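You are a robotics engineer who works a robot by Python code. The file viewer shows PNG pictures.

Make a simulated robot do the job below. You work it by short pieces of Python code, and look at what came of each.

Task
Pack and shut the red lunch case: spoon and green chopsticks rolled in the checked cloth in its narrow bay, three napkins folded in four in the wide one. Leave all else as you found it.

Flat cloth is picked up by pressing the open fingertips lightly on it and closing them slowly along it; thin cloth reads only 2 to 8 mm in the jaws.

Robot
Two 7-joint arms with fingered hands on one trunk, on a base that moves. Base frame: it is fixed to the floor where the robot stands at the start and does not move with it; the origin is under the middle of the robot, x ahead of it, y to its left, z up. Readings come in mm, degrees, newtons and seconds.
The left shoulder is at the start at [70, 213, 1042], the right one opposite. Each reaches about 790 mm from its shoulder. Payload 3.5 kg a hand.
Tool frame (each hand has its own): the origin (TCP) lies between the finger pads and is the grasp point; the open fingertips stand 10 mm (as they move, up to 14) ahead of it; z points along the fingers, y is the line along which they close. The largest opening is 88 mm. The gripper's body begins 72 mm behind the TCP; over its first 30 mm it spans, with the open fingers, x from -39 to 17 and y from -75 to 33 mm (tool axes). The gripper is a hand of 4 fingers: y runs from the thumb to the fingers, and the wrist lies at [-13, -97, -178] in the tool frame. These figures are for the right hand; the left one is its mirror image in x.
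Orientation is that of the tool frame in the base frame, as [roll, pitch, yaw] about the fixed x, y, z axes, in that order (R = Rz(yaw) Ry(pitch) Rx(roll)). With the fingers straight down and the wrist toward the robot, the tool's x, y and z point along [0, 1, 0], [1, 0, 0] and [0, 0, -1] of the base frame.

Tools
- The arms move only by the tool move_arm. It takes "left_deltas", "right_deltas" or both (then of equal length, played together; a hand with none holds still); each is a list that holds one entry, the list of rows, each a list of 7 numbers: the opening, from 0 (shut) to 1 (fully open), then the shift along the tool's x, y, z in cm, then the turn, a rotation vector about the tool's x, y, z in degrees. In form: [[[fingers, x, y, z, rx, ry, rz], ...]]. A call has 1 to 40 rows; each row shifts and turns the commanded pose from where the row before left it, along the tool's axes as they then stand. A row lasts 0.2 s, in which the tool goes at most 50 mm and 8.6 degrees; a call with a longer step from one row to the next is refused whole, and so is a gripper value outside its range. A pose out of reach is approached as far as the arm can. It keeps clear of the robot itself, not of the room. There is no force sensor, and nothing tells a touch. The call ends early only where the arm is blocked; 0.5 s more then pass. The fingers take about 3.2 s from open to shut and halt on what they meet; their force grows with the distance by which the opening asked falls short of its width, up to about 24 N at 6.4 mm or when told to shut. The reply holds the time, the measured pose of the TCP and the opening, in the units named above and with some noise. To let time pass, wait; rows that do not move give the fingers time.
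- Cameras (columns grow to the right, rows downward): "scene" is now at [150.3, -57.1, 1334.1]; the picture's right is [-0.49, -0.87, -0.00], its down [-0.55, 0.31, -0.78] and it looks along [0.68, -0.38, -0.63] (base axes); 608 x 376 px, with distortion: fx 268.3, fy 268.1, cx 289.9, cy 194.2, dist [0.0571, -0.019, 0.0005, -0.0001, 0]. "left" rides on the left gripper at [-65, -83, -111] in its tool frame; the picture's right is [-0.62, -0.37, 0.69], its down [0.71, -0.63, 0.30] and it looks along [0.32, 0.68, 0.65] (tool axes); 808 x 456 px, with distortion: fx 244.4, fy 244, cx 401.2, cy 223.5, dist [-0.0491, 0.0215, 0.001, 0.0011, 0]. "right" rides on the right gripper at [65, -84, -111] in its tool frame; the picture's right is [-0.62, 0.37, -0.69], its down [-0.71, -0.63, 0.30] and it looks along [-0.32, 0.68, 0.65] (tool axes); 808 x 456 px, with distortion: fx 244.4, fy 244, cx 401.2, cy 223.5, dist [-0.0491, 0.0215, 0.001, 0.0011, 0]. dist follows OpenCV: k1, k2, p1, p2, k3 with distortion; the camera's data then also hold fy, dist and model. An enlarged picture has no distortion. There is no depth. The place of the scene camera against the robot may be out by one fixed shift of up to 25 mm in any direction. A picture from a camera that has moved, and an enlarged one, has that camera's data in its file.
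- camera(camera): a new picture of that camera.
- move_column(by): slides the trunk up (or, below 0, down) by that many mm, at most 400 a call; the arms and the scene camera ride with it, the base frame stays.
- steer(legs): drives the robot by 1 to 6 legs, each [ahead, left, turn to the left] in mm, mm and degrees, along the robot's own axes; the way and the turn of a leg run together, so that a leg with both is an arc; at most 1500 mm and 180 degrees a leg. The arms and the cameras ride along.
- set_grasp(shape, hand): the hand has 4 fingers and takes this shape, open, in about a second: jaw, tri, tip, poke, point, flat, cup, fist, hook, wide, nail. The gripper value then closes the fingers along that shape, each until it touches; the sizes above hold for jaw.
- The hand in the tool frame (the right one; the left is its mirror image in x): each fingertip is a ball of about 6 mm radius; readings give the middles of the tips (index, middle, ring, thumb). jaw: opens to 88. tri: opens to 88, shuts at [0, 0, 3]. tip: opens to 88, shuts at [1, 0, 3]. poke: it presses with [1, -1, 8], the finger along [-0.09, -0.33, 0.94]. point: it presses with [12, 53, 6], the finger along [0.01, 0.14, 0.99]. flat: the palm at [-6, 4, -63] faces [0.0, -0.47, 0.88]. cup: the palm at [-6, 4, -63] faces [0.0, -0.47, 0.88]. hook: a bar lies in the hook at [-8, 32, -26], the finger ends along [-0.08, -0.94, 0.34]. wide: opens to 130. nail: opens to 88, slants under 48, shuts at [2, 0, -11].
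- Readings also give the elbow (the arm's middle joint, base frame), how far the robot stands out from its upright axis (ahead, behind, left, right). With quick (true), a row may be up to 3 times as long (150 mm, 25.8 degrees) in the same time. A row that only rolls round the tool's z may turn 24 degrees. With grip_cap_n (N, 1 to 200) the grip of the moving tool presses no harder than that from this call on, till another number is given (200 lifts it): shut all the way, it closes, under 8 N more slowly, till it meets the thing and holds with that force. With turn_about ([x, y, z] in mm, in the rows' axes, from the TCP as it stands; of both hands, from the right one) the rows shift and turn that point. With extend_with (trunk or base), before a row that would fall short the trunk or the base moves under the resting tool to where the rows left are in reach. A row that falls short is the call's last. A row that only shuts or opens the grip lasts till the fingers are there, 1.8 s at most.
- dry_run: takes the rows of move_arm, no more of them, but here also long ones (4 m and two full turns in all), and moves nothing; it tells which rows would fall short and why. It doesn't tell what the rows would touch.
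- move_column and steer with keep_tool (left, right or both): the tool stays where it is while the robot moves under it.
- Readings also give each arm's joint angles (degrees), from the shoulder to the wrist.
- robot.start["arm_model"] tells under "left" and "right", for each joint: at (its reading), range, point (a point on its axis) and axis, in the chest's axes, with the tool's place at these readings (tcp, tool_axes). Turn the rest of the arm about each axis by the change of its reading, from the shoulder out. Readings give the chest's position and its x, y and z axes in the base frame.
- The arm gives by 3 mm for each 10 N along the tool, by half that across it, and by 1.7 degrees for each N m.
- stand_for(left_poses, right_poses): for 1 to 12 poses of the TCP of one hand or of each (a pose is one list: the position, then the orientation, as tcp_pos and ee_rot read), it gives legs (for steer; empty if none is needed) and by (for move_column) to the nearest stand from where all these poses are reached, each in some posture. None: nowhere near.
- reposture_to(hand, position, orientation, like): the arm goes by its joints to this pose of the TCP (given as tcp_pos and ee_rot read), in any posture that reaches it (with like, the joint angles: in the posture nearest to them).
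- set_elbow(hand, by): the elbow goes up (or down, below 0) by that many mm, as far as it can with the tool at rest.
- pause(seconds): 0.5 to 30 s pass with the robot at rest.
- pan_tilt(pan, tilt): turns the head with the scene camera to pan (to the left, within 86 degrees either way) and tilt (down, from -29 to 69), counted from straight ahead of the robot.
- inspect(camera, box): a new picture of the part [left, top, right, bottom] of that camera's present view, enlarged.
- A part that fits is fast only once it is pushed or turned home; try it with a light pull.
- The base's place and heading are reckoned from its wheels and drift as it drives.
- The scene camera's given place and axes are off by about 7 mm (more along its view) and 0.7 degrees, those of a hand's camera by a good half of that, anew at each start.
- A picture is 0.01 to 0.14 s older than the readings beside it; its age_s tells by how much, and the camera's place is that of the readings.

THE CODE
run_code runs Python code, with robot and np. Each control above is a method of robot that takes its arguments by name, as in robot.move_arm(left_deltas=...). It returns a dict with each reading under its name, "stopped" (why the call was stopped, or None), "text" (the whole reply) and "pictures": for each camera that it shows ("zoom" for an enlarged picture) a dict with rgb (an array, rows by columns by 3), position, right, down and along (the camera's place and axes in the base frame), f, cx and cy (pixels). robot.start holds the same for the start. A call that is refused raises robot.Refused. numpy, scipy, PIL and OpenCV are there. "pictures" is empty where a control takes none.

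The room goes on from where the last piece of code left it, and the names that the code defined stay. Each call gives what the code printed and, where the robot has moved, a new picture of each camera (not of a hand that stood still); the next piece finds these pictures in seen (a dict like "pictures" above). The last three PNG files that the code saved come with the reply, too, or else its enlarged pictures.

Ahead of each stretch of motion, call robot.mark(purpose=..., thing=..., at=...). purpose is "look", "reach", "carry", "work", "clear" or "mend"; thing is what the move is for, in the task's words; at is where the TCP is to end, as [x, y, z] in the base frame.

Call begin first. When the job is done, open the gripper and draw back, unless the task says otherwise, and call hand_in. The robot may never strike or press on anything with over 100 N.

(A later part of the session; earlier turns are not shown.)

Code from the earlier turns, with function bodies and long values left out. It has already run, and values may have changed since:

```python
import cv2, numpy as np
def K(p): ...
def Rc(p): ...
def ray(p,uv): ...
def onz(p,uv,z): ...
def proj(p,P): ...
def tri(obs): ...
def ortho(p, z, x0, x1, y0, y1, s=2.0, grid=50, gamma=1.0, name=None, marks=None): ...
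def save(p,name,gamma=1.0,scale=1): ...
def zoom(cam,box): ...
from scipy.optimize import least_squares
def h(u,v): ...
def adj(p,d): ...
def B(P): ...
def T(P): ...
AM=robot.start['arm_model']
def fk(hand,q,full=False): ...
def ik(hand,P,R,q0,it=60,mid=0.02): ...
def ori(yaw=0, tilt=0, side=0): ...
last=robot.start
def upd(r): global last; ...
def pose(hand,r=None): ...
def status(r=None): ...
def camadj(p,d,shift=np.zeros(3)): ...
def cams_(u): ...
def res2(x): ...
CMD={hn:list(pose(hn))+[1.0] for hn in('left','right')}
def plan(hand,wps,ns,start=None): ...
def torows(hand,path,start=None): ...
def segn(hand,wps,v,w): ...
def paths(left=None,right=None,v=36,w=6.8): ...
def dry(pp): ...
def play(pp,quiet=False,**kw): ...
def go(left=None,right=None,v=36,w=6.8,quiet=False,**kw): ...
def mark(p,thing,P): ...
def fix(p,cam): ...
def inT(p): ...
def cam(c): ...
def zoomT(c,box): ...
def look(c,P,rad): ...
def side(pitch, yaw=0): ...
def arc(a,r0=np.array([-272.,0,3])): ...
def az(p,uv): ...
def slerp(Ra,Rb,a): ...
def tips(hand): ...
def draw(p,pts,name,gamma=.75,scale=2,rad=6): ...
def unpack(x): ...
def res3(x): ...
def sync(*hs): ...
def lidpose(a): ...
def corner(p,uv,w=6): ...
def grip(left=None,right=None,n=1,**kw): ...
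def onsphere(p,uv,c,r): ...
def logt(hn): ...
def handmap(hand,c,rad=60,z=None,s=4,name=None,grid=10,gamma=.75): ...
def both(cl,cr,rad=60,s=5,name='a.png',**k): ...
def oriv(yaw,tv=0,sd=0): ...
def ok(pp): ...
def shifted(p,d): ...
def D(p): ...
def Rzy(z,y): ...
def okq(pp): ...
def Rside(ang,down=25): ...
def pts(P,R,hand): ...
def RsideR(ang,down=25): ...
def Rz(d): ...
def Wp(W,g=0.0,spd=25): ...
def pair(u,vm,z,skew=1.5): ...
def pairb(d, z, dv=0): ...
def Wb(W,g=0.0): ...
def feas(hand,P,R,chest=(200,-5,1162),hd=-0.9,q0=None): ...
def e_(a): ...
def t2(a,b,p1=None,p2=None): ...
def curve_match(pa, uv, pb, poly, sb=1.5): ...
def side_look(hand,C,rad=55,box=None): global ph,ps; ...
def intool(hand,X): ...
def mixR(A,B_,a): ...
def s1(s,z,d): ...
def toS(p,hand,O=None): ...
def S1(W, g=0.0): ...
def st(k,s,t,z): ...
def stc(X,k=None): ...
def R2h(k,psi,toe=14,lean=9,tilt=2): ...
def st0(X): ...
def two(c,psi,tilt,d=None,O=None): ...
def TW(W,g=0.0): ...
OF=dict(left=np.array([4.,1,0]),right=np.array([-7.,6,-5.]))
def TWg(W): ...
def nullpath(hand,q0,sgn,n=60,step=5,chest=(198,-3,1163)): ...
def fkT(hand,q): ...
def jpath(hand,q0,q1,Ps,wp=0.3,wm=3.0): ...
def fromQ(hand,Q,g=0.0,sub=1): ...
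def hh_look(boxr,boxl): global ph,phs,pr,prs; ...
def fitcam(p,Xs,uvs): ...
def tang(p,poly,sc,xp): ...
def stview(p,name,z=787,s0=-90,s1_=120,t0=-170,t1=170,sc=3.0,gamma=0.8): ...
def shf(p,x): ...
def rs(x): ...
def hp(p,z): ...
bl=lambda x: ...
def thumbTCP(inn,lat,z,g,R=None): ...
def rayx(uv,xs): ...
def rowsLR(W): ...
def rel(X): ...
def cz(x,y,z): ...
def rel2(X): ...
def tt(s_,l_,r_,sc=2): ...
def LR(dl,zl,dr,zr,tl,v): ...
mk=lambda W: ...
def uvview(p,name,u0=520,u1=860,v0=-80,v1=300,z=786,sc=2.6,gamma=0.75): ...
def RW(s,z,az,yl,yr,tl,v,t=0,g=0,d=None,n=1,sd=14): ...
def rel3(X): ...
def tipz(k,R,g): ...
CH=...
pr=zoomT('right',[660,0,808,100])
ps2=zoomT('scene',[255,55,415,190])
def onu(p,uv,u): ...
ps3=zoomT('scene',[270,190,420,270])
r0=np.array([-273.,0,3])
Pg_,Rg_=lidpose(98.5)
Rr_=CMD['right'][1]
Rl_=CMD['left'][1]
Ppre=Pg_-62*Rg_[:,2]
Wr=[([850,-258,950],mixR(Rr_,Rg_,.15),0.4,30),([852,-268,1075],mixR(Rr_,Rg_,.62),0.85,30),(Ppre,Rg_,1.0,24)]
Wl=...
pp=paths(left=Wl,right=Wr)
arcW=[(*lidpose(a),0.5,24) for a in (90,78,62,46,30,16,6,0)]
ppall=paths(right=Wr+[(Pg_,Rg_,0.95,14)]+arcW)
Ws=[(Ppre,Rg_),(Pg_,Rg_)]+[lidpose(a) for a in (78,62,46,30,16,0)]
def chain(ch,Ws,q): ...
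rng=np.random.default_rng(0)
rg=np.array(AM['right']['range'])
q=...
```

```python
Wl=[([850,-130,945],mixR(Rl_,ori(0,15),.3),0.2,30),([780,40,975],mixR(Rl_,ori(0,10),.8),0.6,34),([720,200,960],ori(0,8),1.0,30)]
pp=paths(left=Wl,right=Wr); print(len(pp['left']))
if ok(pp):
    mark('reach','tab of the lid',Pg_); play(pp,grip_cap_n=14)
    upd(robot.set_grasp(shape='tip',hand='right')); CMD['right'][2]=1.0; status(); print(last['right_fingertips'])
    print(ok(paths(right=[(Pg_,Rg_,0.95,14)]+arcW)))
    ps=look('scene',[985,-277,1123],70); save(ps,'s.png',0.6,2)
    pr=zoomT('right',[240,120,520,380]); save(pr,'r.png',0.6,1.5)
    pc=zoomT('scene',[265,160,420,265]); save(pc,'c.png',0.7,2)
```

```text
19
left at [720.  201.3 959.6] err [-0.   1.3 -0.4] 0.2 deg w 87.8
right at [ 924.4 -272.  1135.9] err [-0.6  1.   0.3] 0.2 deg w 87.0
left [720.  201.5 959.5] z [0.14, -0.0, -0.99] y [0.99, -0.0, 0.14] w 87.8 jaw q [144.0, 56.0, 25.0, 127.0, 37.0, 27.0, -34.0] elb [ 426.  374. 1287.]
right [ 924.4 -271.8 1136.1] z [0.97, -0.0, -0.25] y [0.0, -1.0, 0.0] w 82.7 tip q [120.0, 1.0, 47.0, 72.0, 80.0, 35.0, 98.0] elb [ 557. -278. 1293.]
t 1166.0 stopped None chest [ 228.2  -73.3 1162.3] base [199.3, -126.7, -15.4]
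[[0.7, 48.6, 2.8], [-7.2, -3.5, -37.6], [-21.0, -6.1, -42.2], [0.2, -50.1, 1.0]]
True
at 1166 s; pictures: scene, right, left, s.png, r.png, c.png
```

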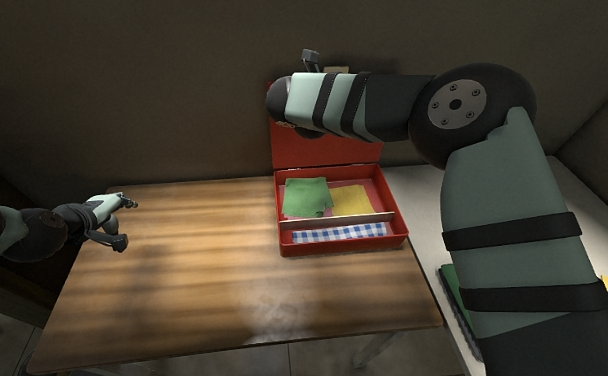

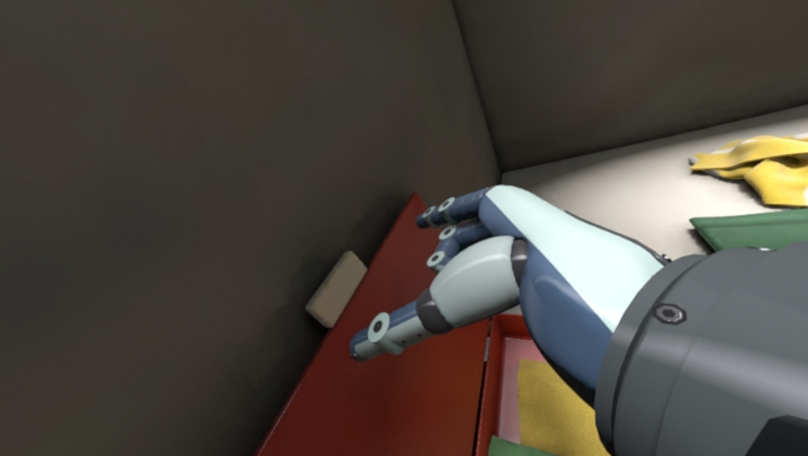

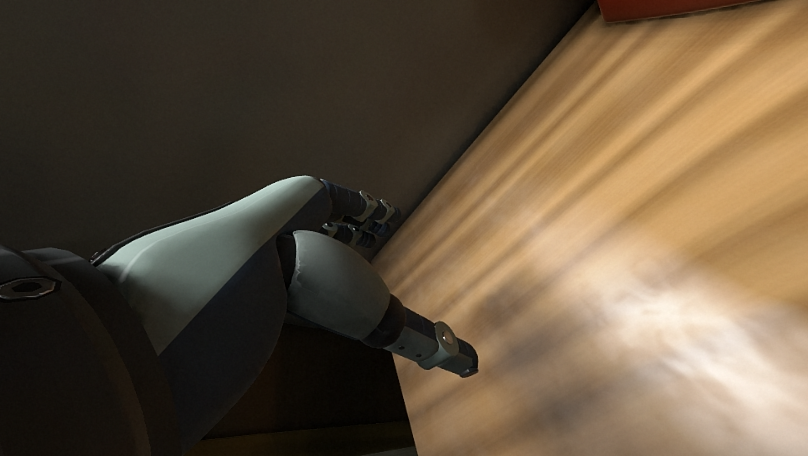

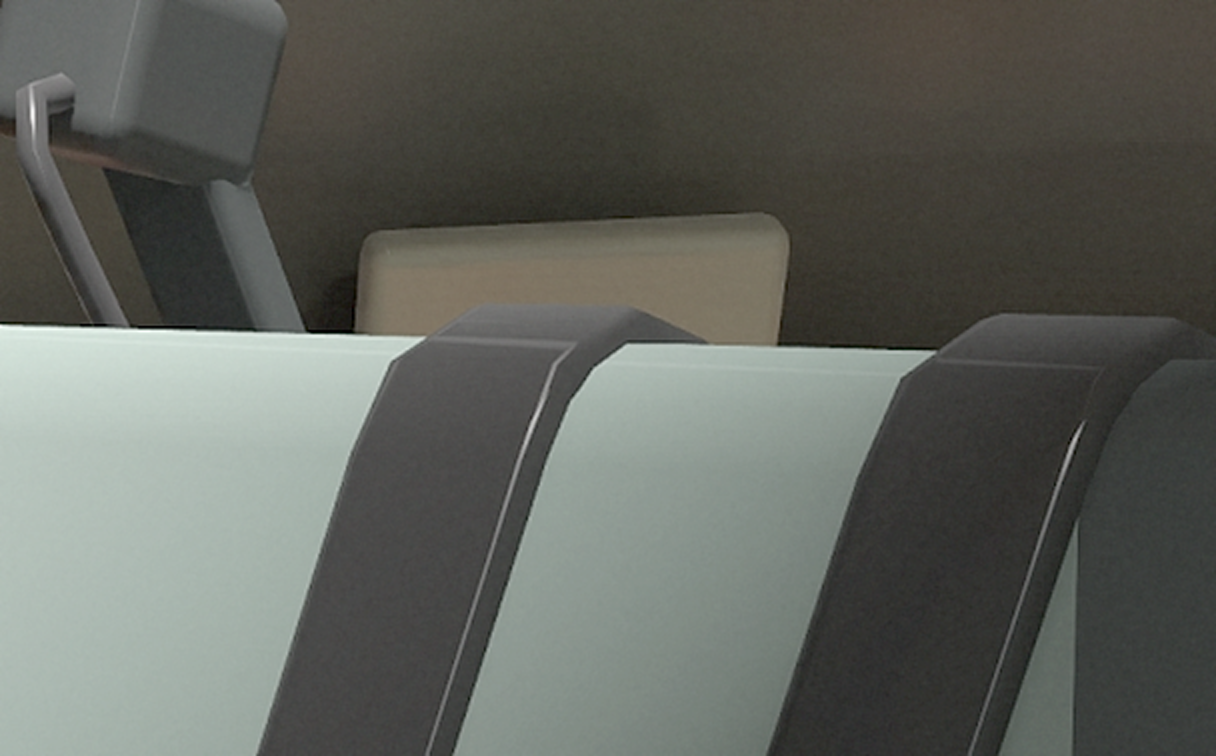

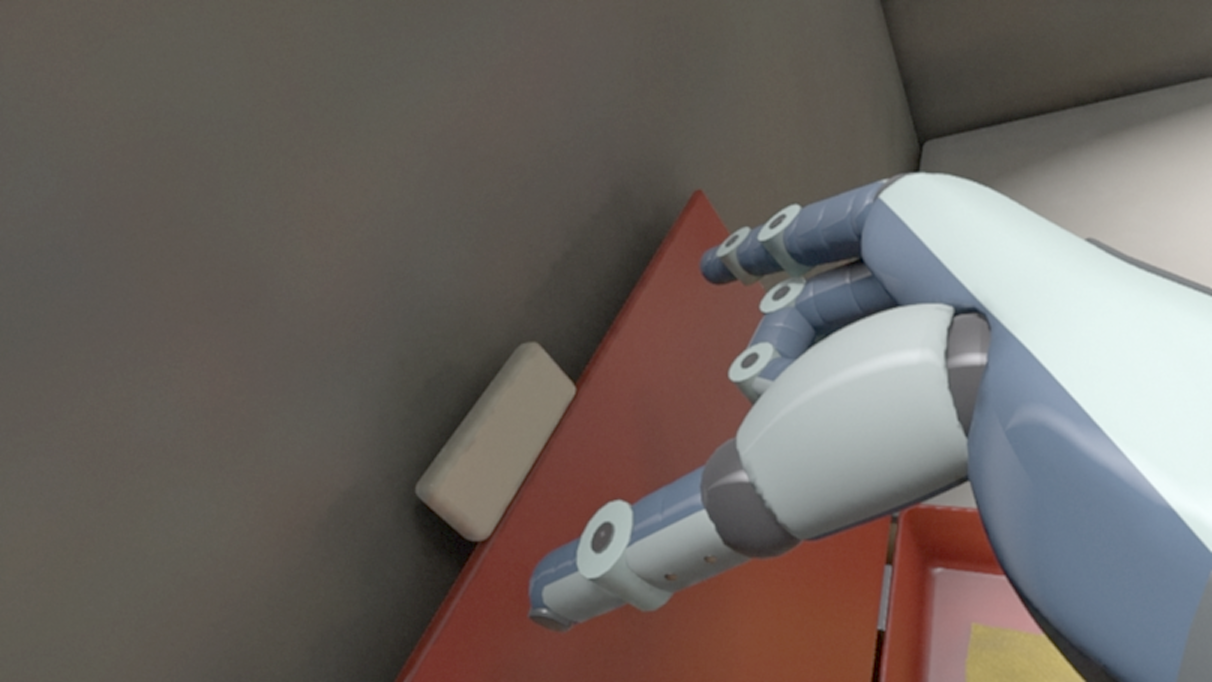

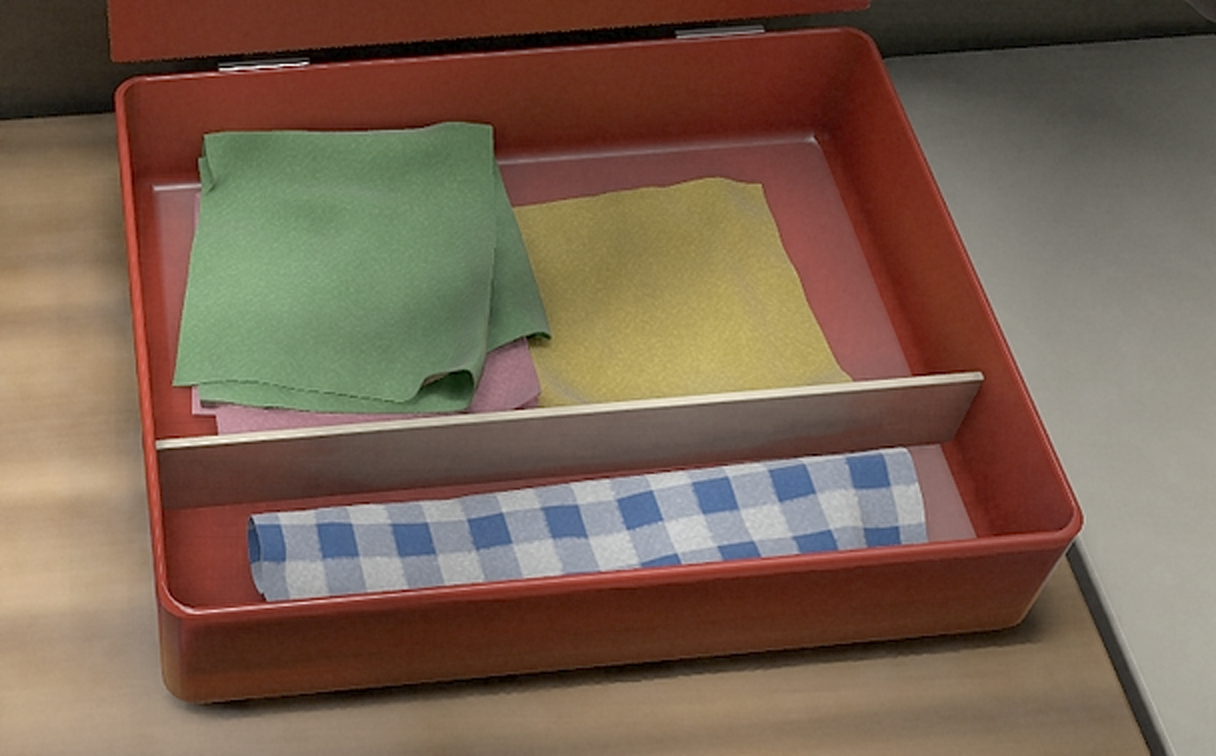

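```python
an=np.radians(8.5); up_=np.array([np.sin(an),0,np.cos(an)]); bk=np.array([np.cos(an),0,-np.sin(an)])
Cf=np.array([994,-277.5,1122.5])   # middle of the tab's front face, scene frame
mod=[Cf+11.5*up_+[0,-28.5,0],Cf-11.5*up_+[0,-28.5,0],Cf-11.5*up_+[0,28.5,0],Cf+11.5*up_+[0,28.5,0],np.array([990,-441,1110.])]
obs=np.array([(539,347),(574,388),(483,538),(429,497),(701,191)])/1.5
s_=least_squares(lambda o:(proj(pr,[m+o for m in mod])-obs).ravel(),np.array([-7,6,-5.])); print(s_.x.round(1),(s_.fun*1.5).round(1))
s2_=least_squares(lambda o:(proj(pr,[m+o for m in mod[:4]])-obs[:4]).ravel(),np.array([-7,6,-5.])); print(s2_.x.round(1),(s2_.fun*1.5).round(1))
P,R=pose('right')
for o in (s_.x,s2_.x): c=Cf+4*bk+o; print('tab centre told',c.round(1),'in planned tool frame',(Rg_.T@(c-Pg_)).round(1))
save(zoomT('right',[290,235,385,340]),'r.png',0.5,1.5)
```

```text
[-3.6  8.3 -6. ] [-5.   0.5  0.1  4.2  1.2  1.7  1.5 -4.3  2.4 -1.8]
[-6.5  9.5 -4. ] [-4.  -1.5  1.7  3.   1.4  3.   0.6 -3.9]
tab centre told [ 994.3 -269.2 1115.9] in planned tool frame [-1.6 -3.8 10.1]
tab centre told [ 991.5 -268.  1117.9] in planned tool frame [-0.3 -5.   6.8]
at 1166 s; pictures: r.png
```

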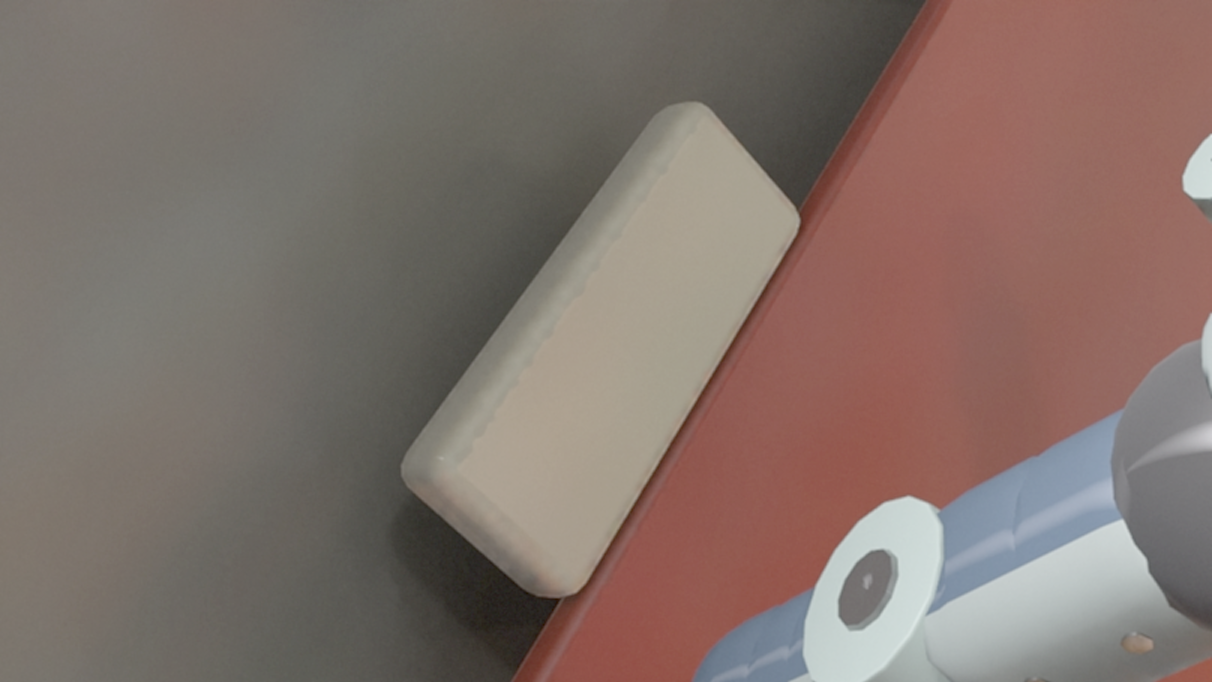

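```python
def lid2(a):
    P_,R_=lidpose(a); return P_+a/98.5*np.array([2.7,3.0,-1.2])+2*R_[:,2],R_
Pg2,_=lid2(98.5); print(Pg2)
mark('reach','tab of the lid',Pg2)
go(right=[(Pg2-18*Rg_[:,2],Rg_,0.95,16),(Pg2,Rg_,0.88,7)])
go(right=[(Pg2,Rg_,0.55,None,6)],grip_cap_n=14); print(last['right_fingertips'])
save(zoomT('right',[320,180,480,350]),'r.png',0.5,1.5)
```

```text
[ 989.6 -270.  1118.2]
right at [ 989.2 -270.7 1118.1] err [-0.4 -0.7 -0.1] 0.1 deg w 78.0
right at [ 989.  -270.6 1118.5] err [-0.7 -0.6  0.3] 0.2 deg w 73.3
[[0.1, 32.2, 5.8], [-7.2, -3.4, -47.6], [-20.7, -3.9, -54.2], [0.1, -35.7, 3.0]]
at 1172 s; pictures: scene, right, r.png
```

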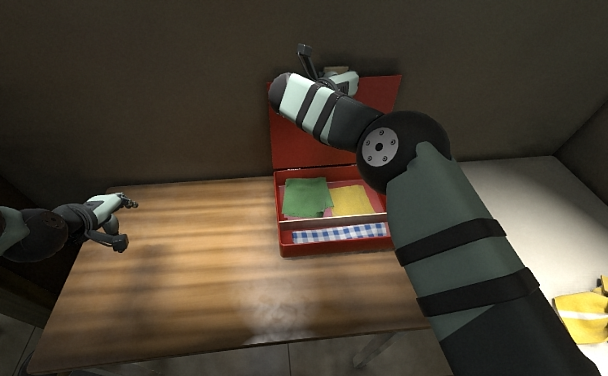

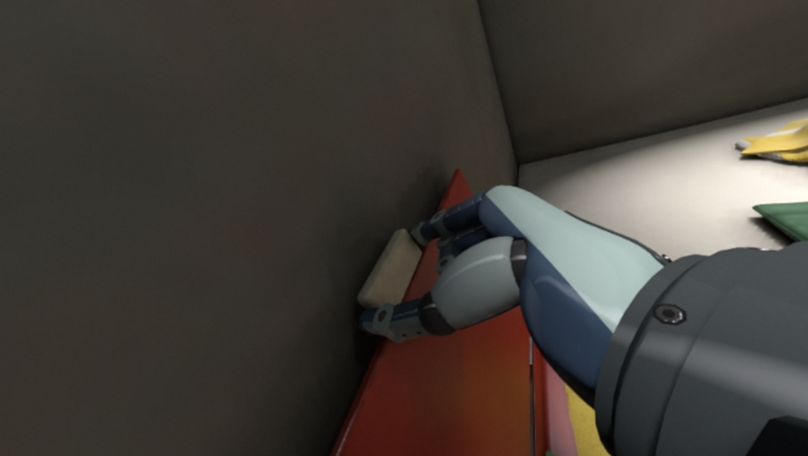

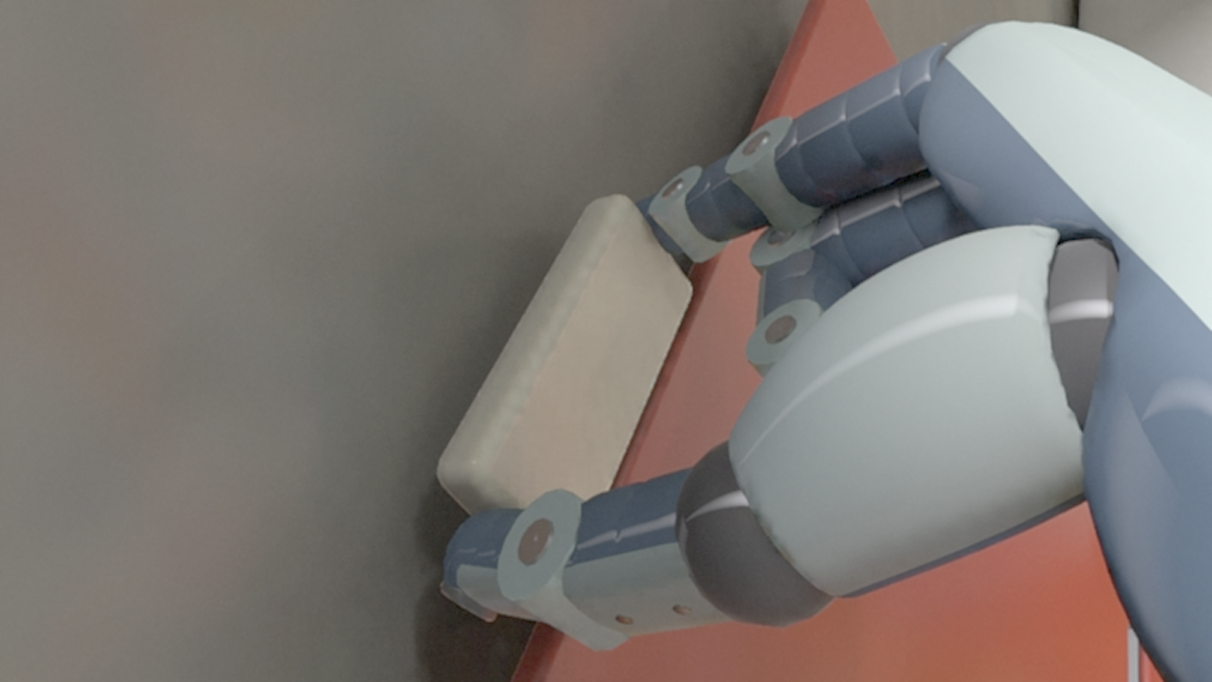

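```python
A1=[(*lid2(a),0.55,v) for a,v in ((92,12),(78,22),(62,24),(46,24))]
A2=[(*lid2(a),0.55,v) for a,v in ((30,22),(16,18),(6,12),(0.3,7))]
if ok(paths(right=A1+A2)):
    mark('work','lid of the red lunch case',lid2(0)[0]); go(right=A1,grip_cap_n=14); print(last['right_fingertips'])
    save(zoomT('right',[320,180,480,350]),'r.png',0.5,1.5)
```

```text
right at [ 757.8 -270.5 1049.8] err [-0.2  1.1  0.8] 0.4 deg w 50.3
[[0.3, 30.5, 2.8], [-7.3, -3.0, -39.1], [-21.0, -5.7, -47.5], [-0.5, -31.6, 1.7]]
at 1176 s; pictures: scene, right, r.png
```

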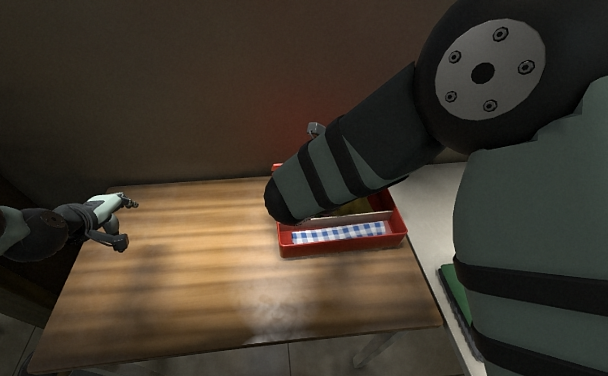

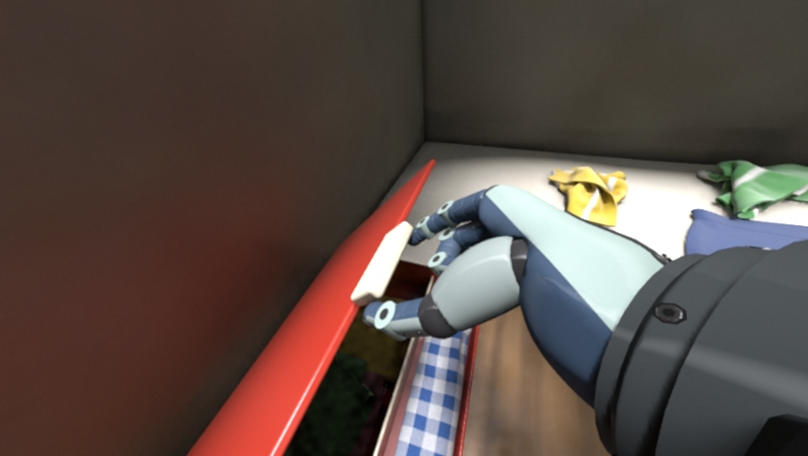

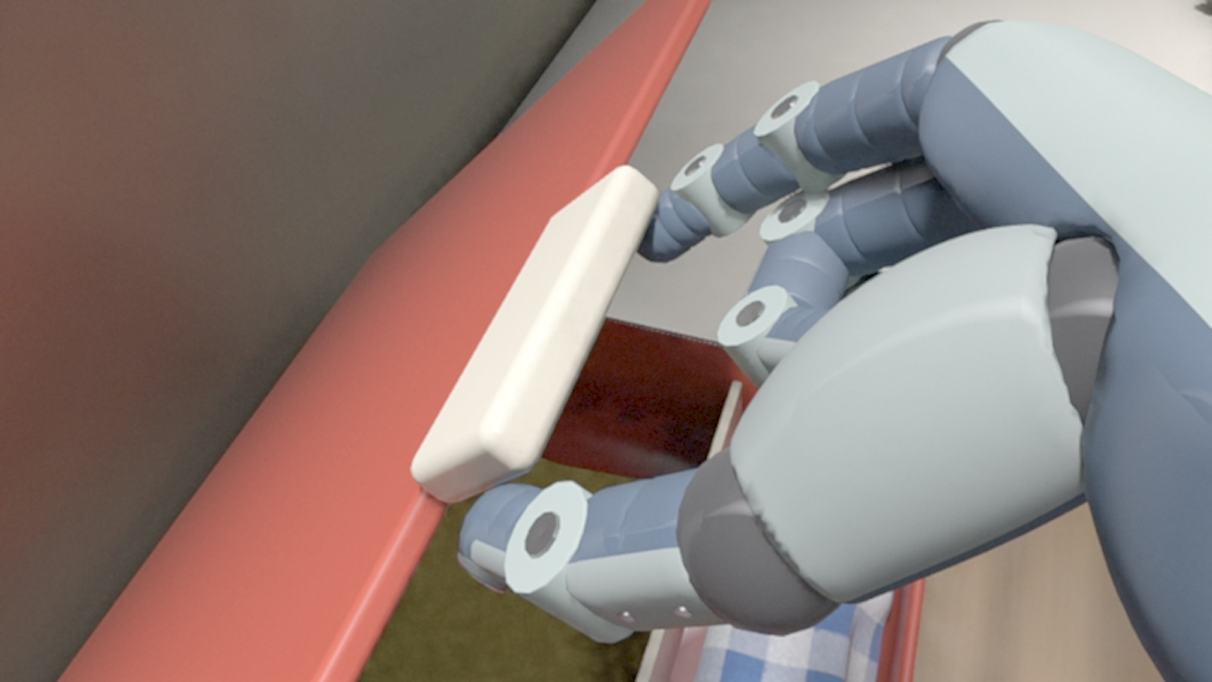

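```python
go(right=[(*lid2(44),0.47,None,3),(*lid2(30),0.47,16),(*lid2(22),0.47,12)],grip_cap_n=14); print(last['right_fingertips'])
save(zoomT('right',[290,150,490,380]),'r.png',0.5,1.5)
```

```text
right at [ 693.5 -272.5  957. ] err [ 0.2 -0.2  0.6] 0.3 deg w 36.7
[[-0.4, 24.6, 2.7], [-7.3, -3.0, -44.2], [-21.3, -4.3, -50.6], [-0.3, -24.4, 2.8]]
at 1179 s; pictures: scene, right, r.png
```

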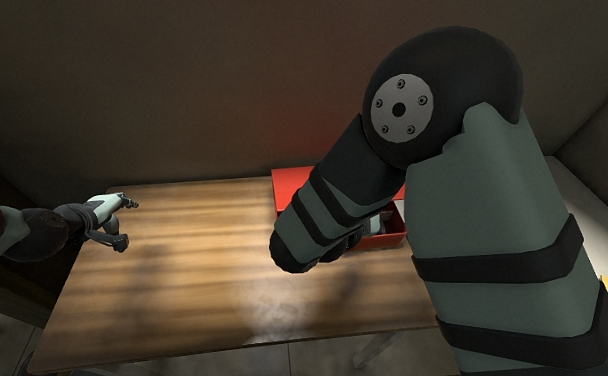

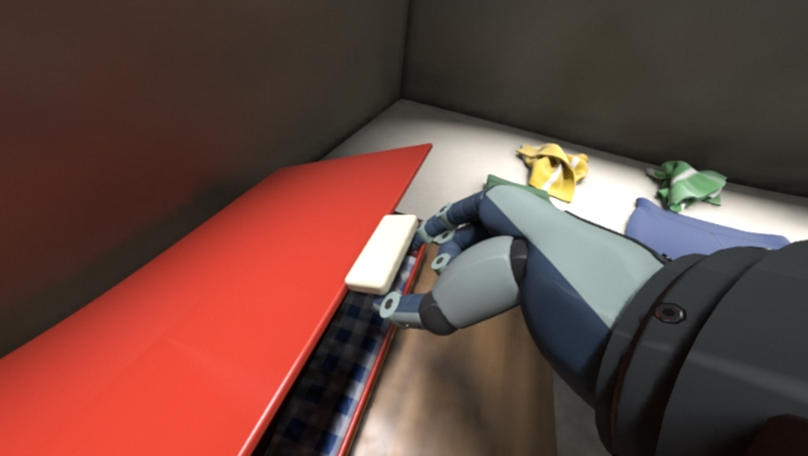

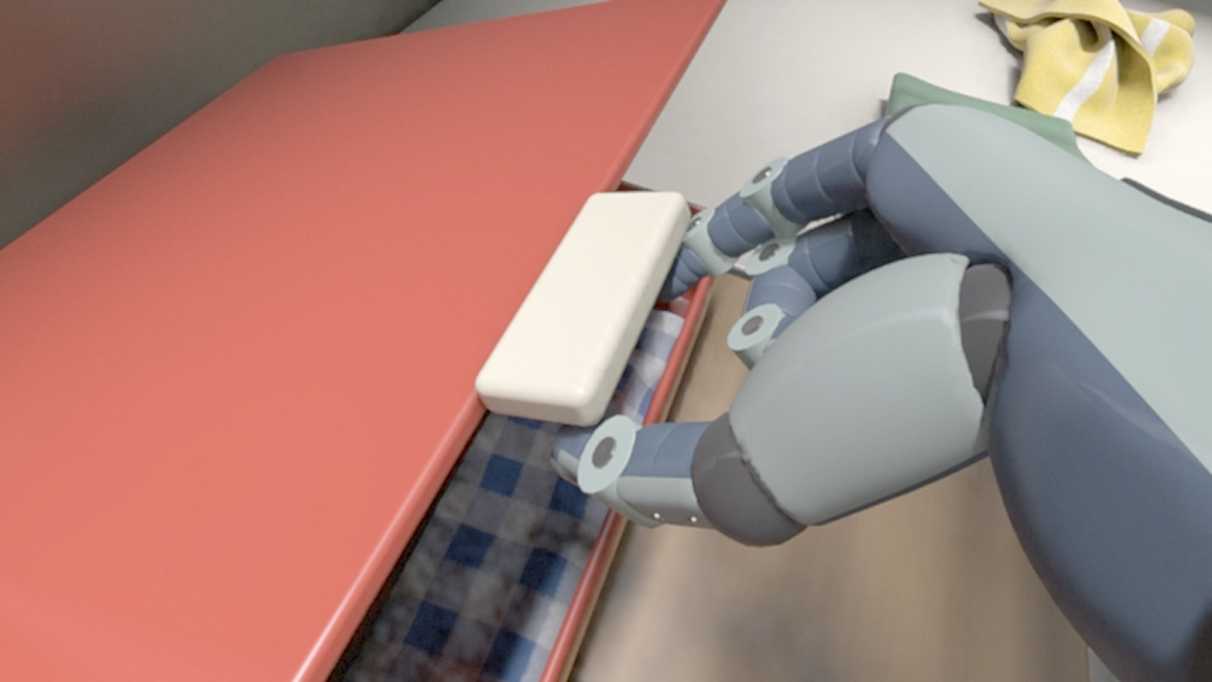

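```python
Rk=side(50)
def lid3(a): return arc(a,r0)+[0,-0.5,0]-Rk@np.array([0,-1.5,3.5]),Rk
W1=[(*lid3(a),0.47,v) for a,v in ((10,14),(2,9),(-4.5,5))]
Pe=W1[-1][0]
W2=[(Pe+[-22,0,-4],Rk,0.5,8),(Pe+[-52,0,22],Rk,0.7,14)]
print(Pe)
if ok(paths(right=W1+W2)):
    go(right=W1,grip_cap_n=14); save(zoomT('right',[270,130,490,380]),'r0.png',0.5,1.5)
    mark('clear','lid of the red lunch case',W2[-1][0]); go(right=W2); save(cam('right'),'r.png',0.6,1.5)
```

```text
[ 672.4 -273.5  833.3]
right at [ 671.5 -273.9  833.4] err [-0.9 -0.4  0.1] 0.4 deg w 41.3
right at [ 620.3 -272.8  855.1] err [-0.   0.7 -0.2] 0.4 deg w 66.7
at 1185 s; pictures: scene, right, r0.png, r.png
```

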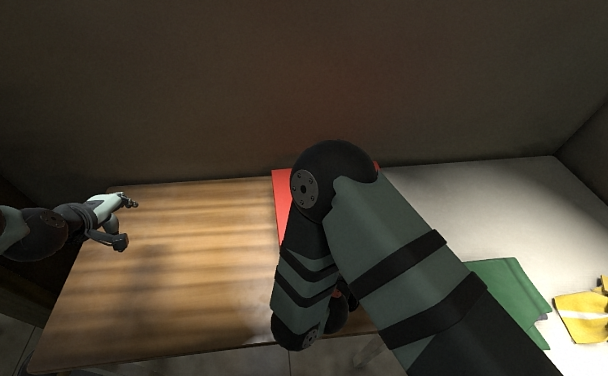

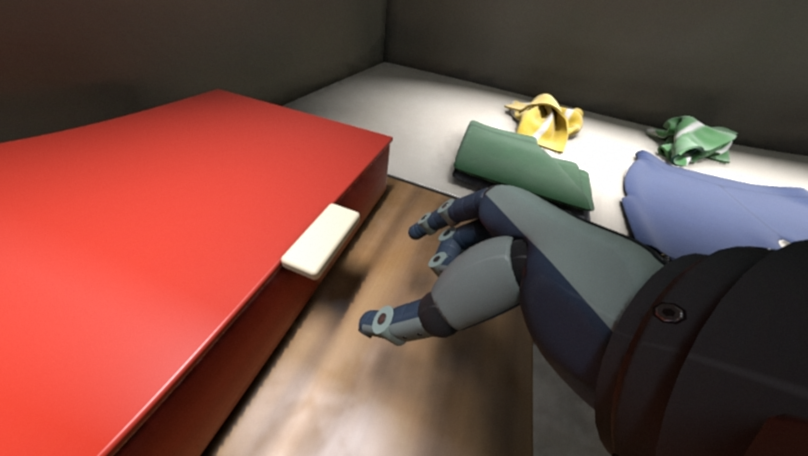

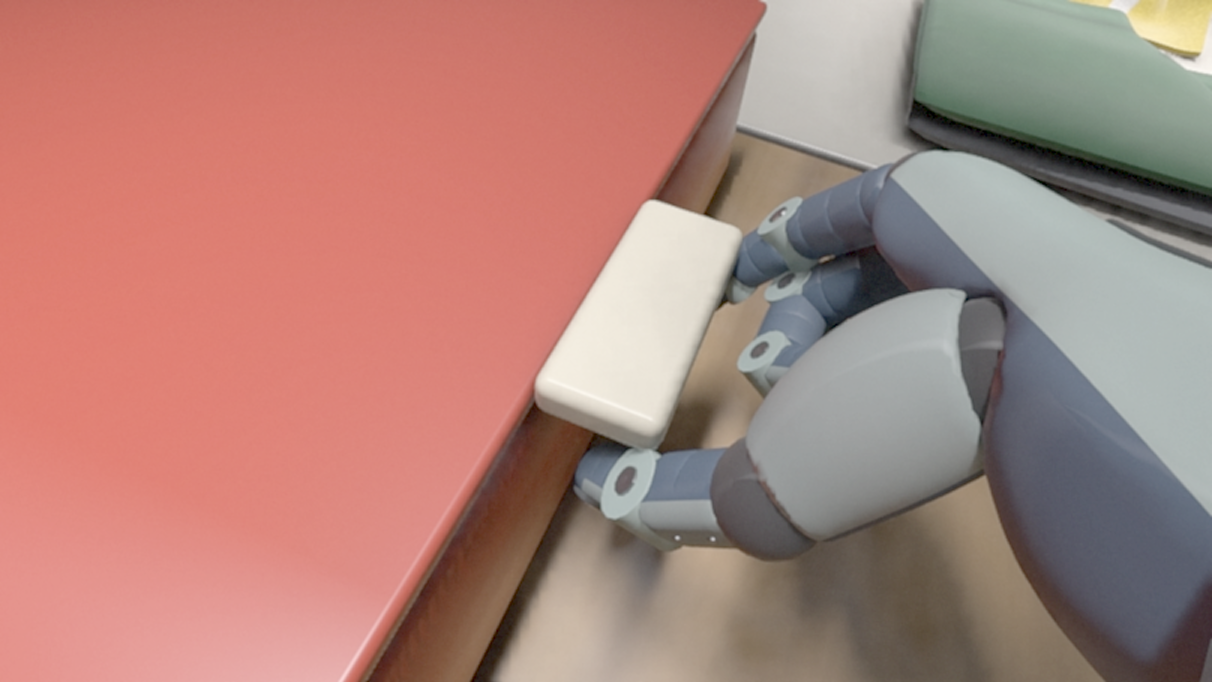

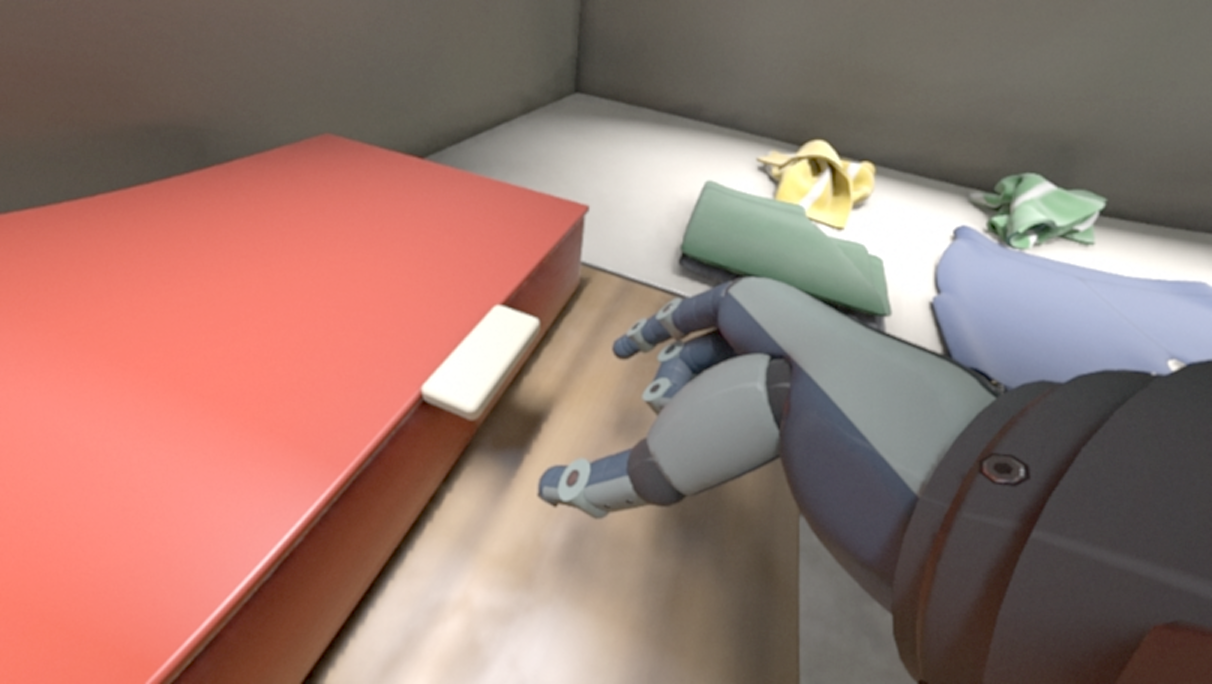

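```python
for tgt,Rt in [([680,-520,1010],ori(-30,10)),([680,-500,1010],ori(-50,15)),([700,-480,1020],ori(-70,20))]:
    pp=paths(right=[([630,-340,945],mixR(Rk,Rt,.35),0.9,26),(tgt,Rt,1.0,30)])
    if okq(pp): break
else: raise SystemExit
print(tgt,len(pp['right']))
mark('clear','red lunch case',tgt); play(pp); status()
save(cam('scene'),'s.png',0.8,2); save(robot.start['pictures']['scene']['rgb'],'start.png',0.8,2)
save(zoomT('scene',[262,150,422,270]),'c.png',0.7,2)
```

```text
[680, -500, 1010] 11
right at [ 679.6 -500.5 1009.7] err [-0.4 -0.5 -0.3] 0.3 deg w 83.5
left [720.  200.8 959.8] z [0.14, -0.0, -0.99] y [0.99, -0.0, 0.14] w 87.8 jaw q [143.0, 56.0, 25.0, 127.0, 37.0, 27.0, -34.0] elb [ 427.  373. 1287.]
right [ 679.6 -500.5 1009.7] z [0.16, -0.2, -0.97] y [0.62, -0.74, 0.26] w 83.5 tip q [154.0, 26.0, 3.0, 127.0, 51.0, 24.0, 28.0] elb [ 431. -420. 1388.]
t 1187.7 stopped None chest [ 227.   -74.  1162.7] base [199.3, -126.7, -15.4]
at 1188 s; pictures: scene, right, s.png, start.png, c.png
```

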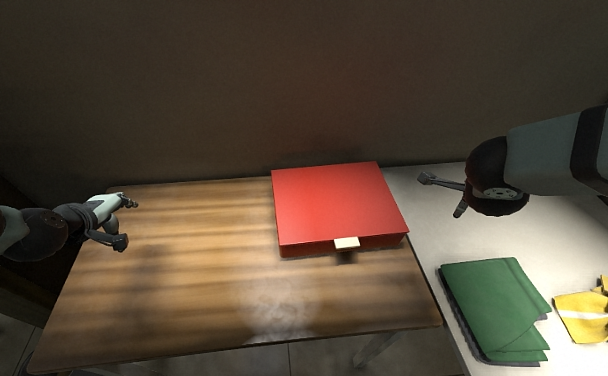

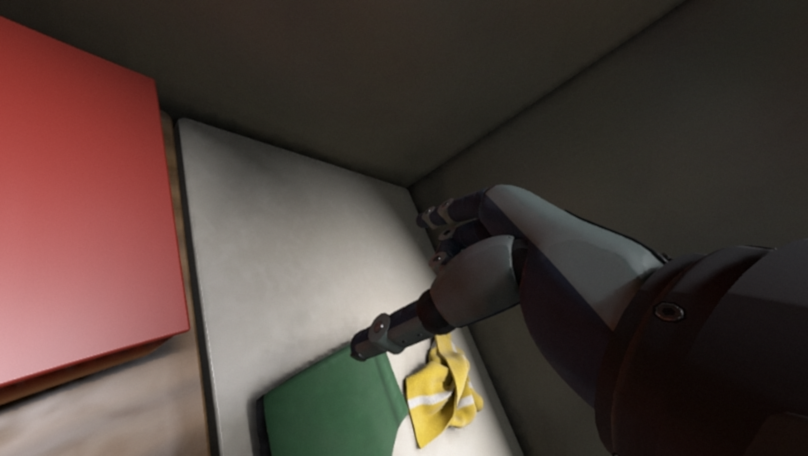

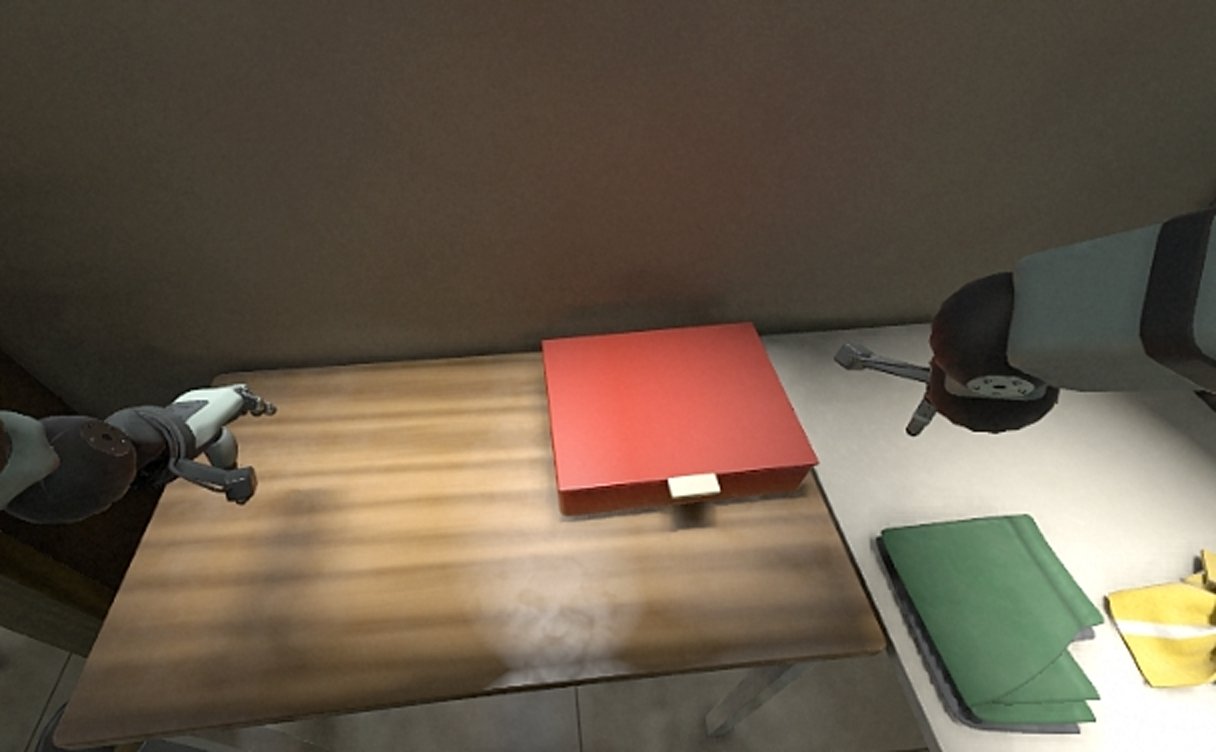

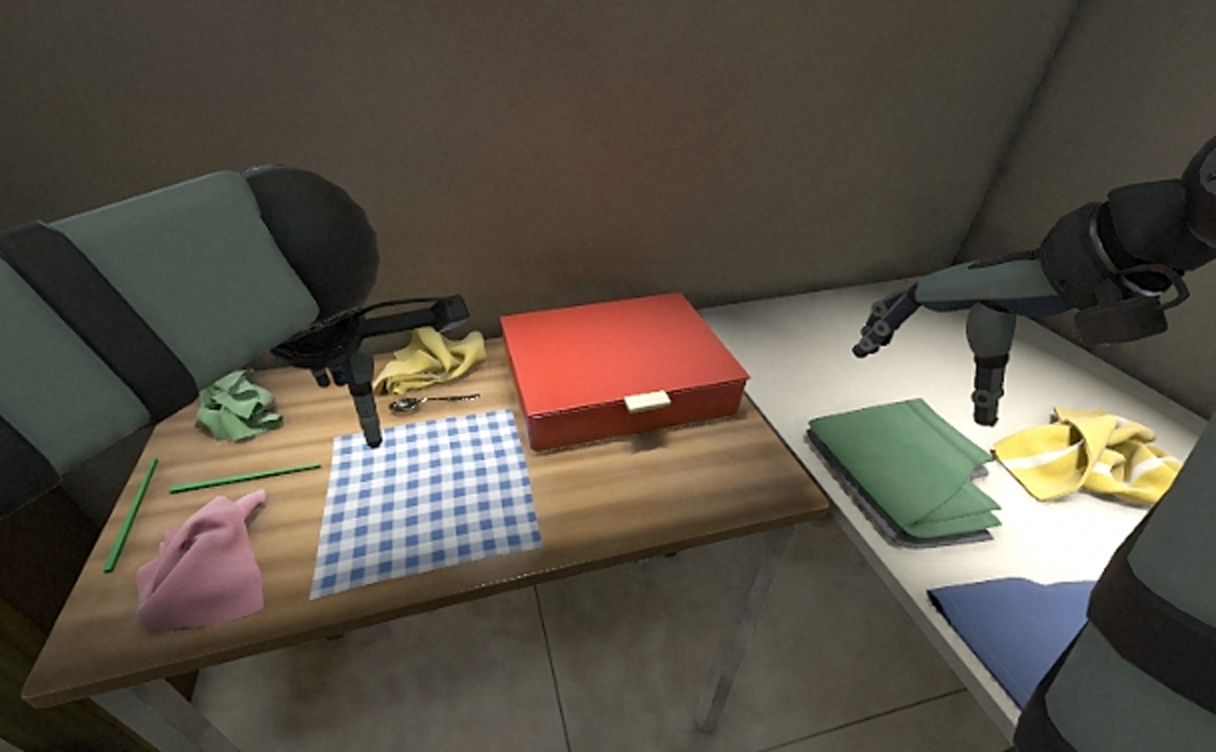

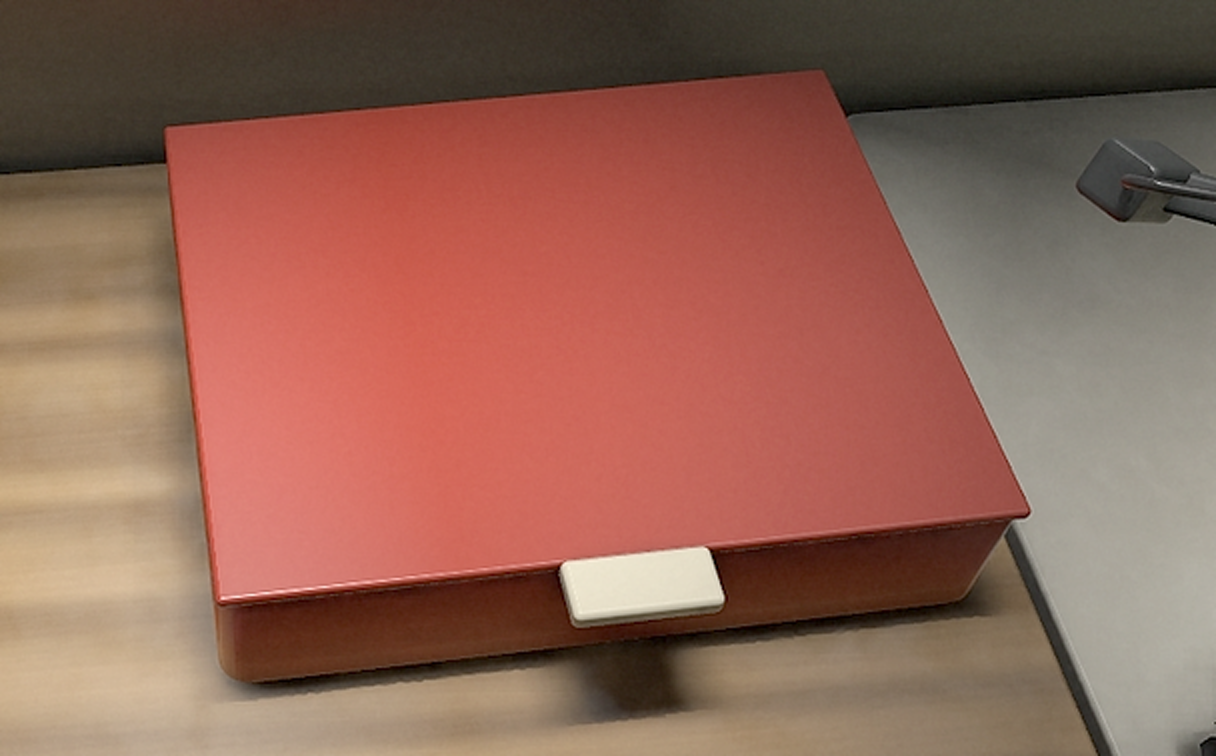

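```python
pc=zoomT('scene',[262,150,422,270])
c=[onz(pc,h(*a),857) for a in[(165,128),(823,70),(1029,513),(218,601)]]
print(np.round(c,1)); print([round(np.linalg.norm(c[i]-c[(i+1)%4]),1) for i in range(4)])
```

```text
[[ 950.  -106.6  857. ]
 [ 956.6 -433.3  857. ]
 [ 699.5 -437.7  857. ]
 [ 693.5 -112.1  857. ]]
[np.float64(326.8), np.float64(257.2), np.float64(325.7), np.float64(256.5)]
at 1188 s; pictures: 2010_zoom.png
```

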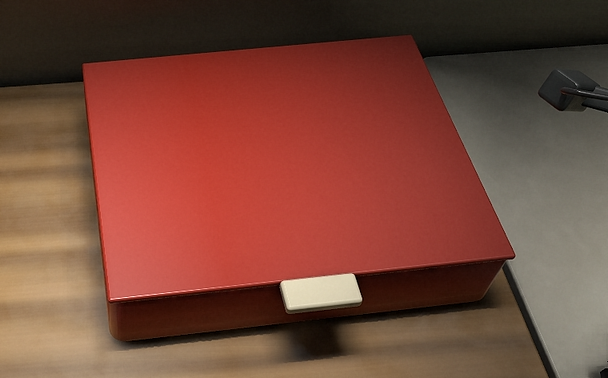

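Request:
hand_in()

```text
Handed in.
```

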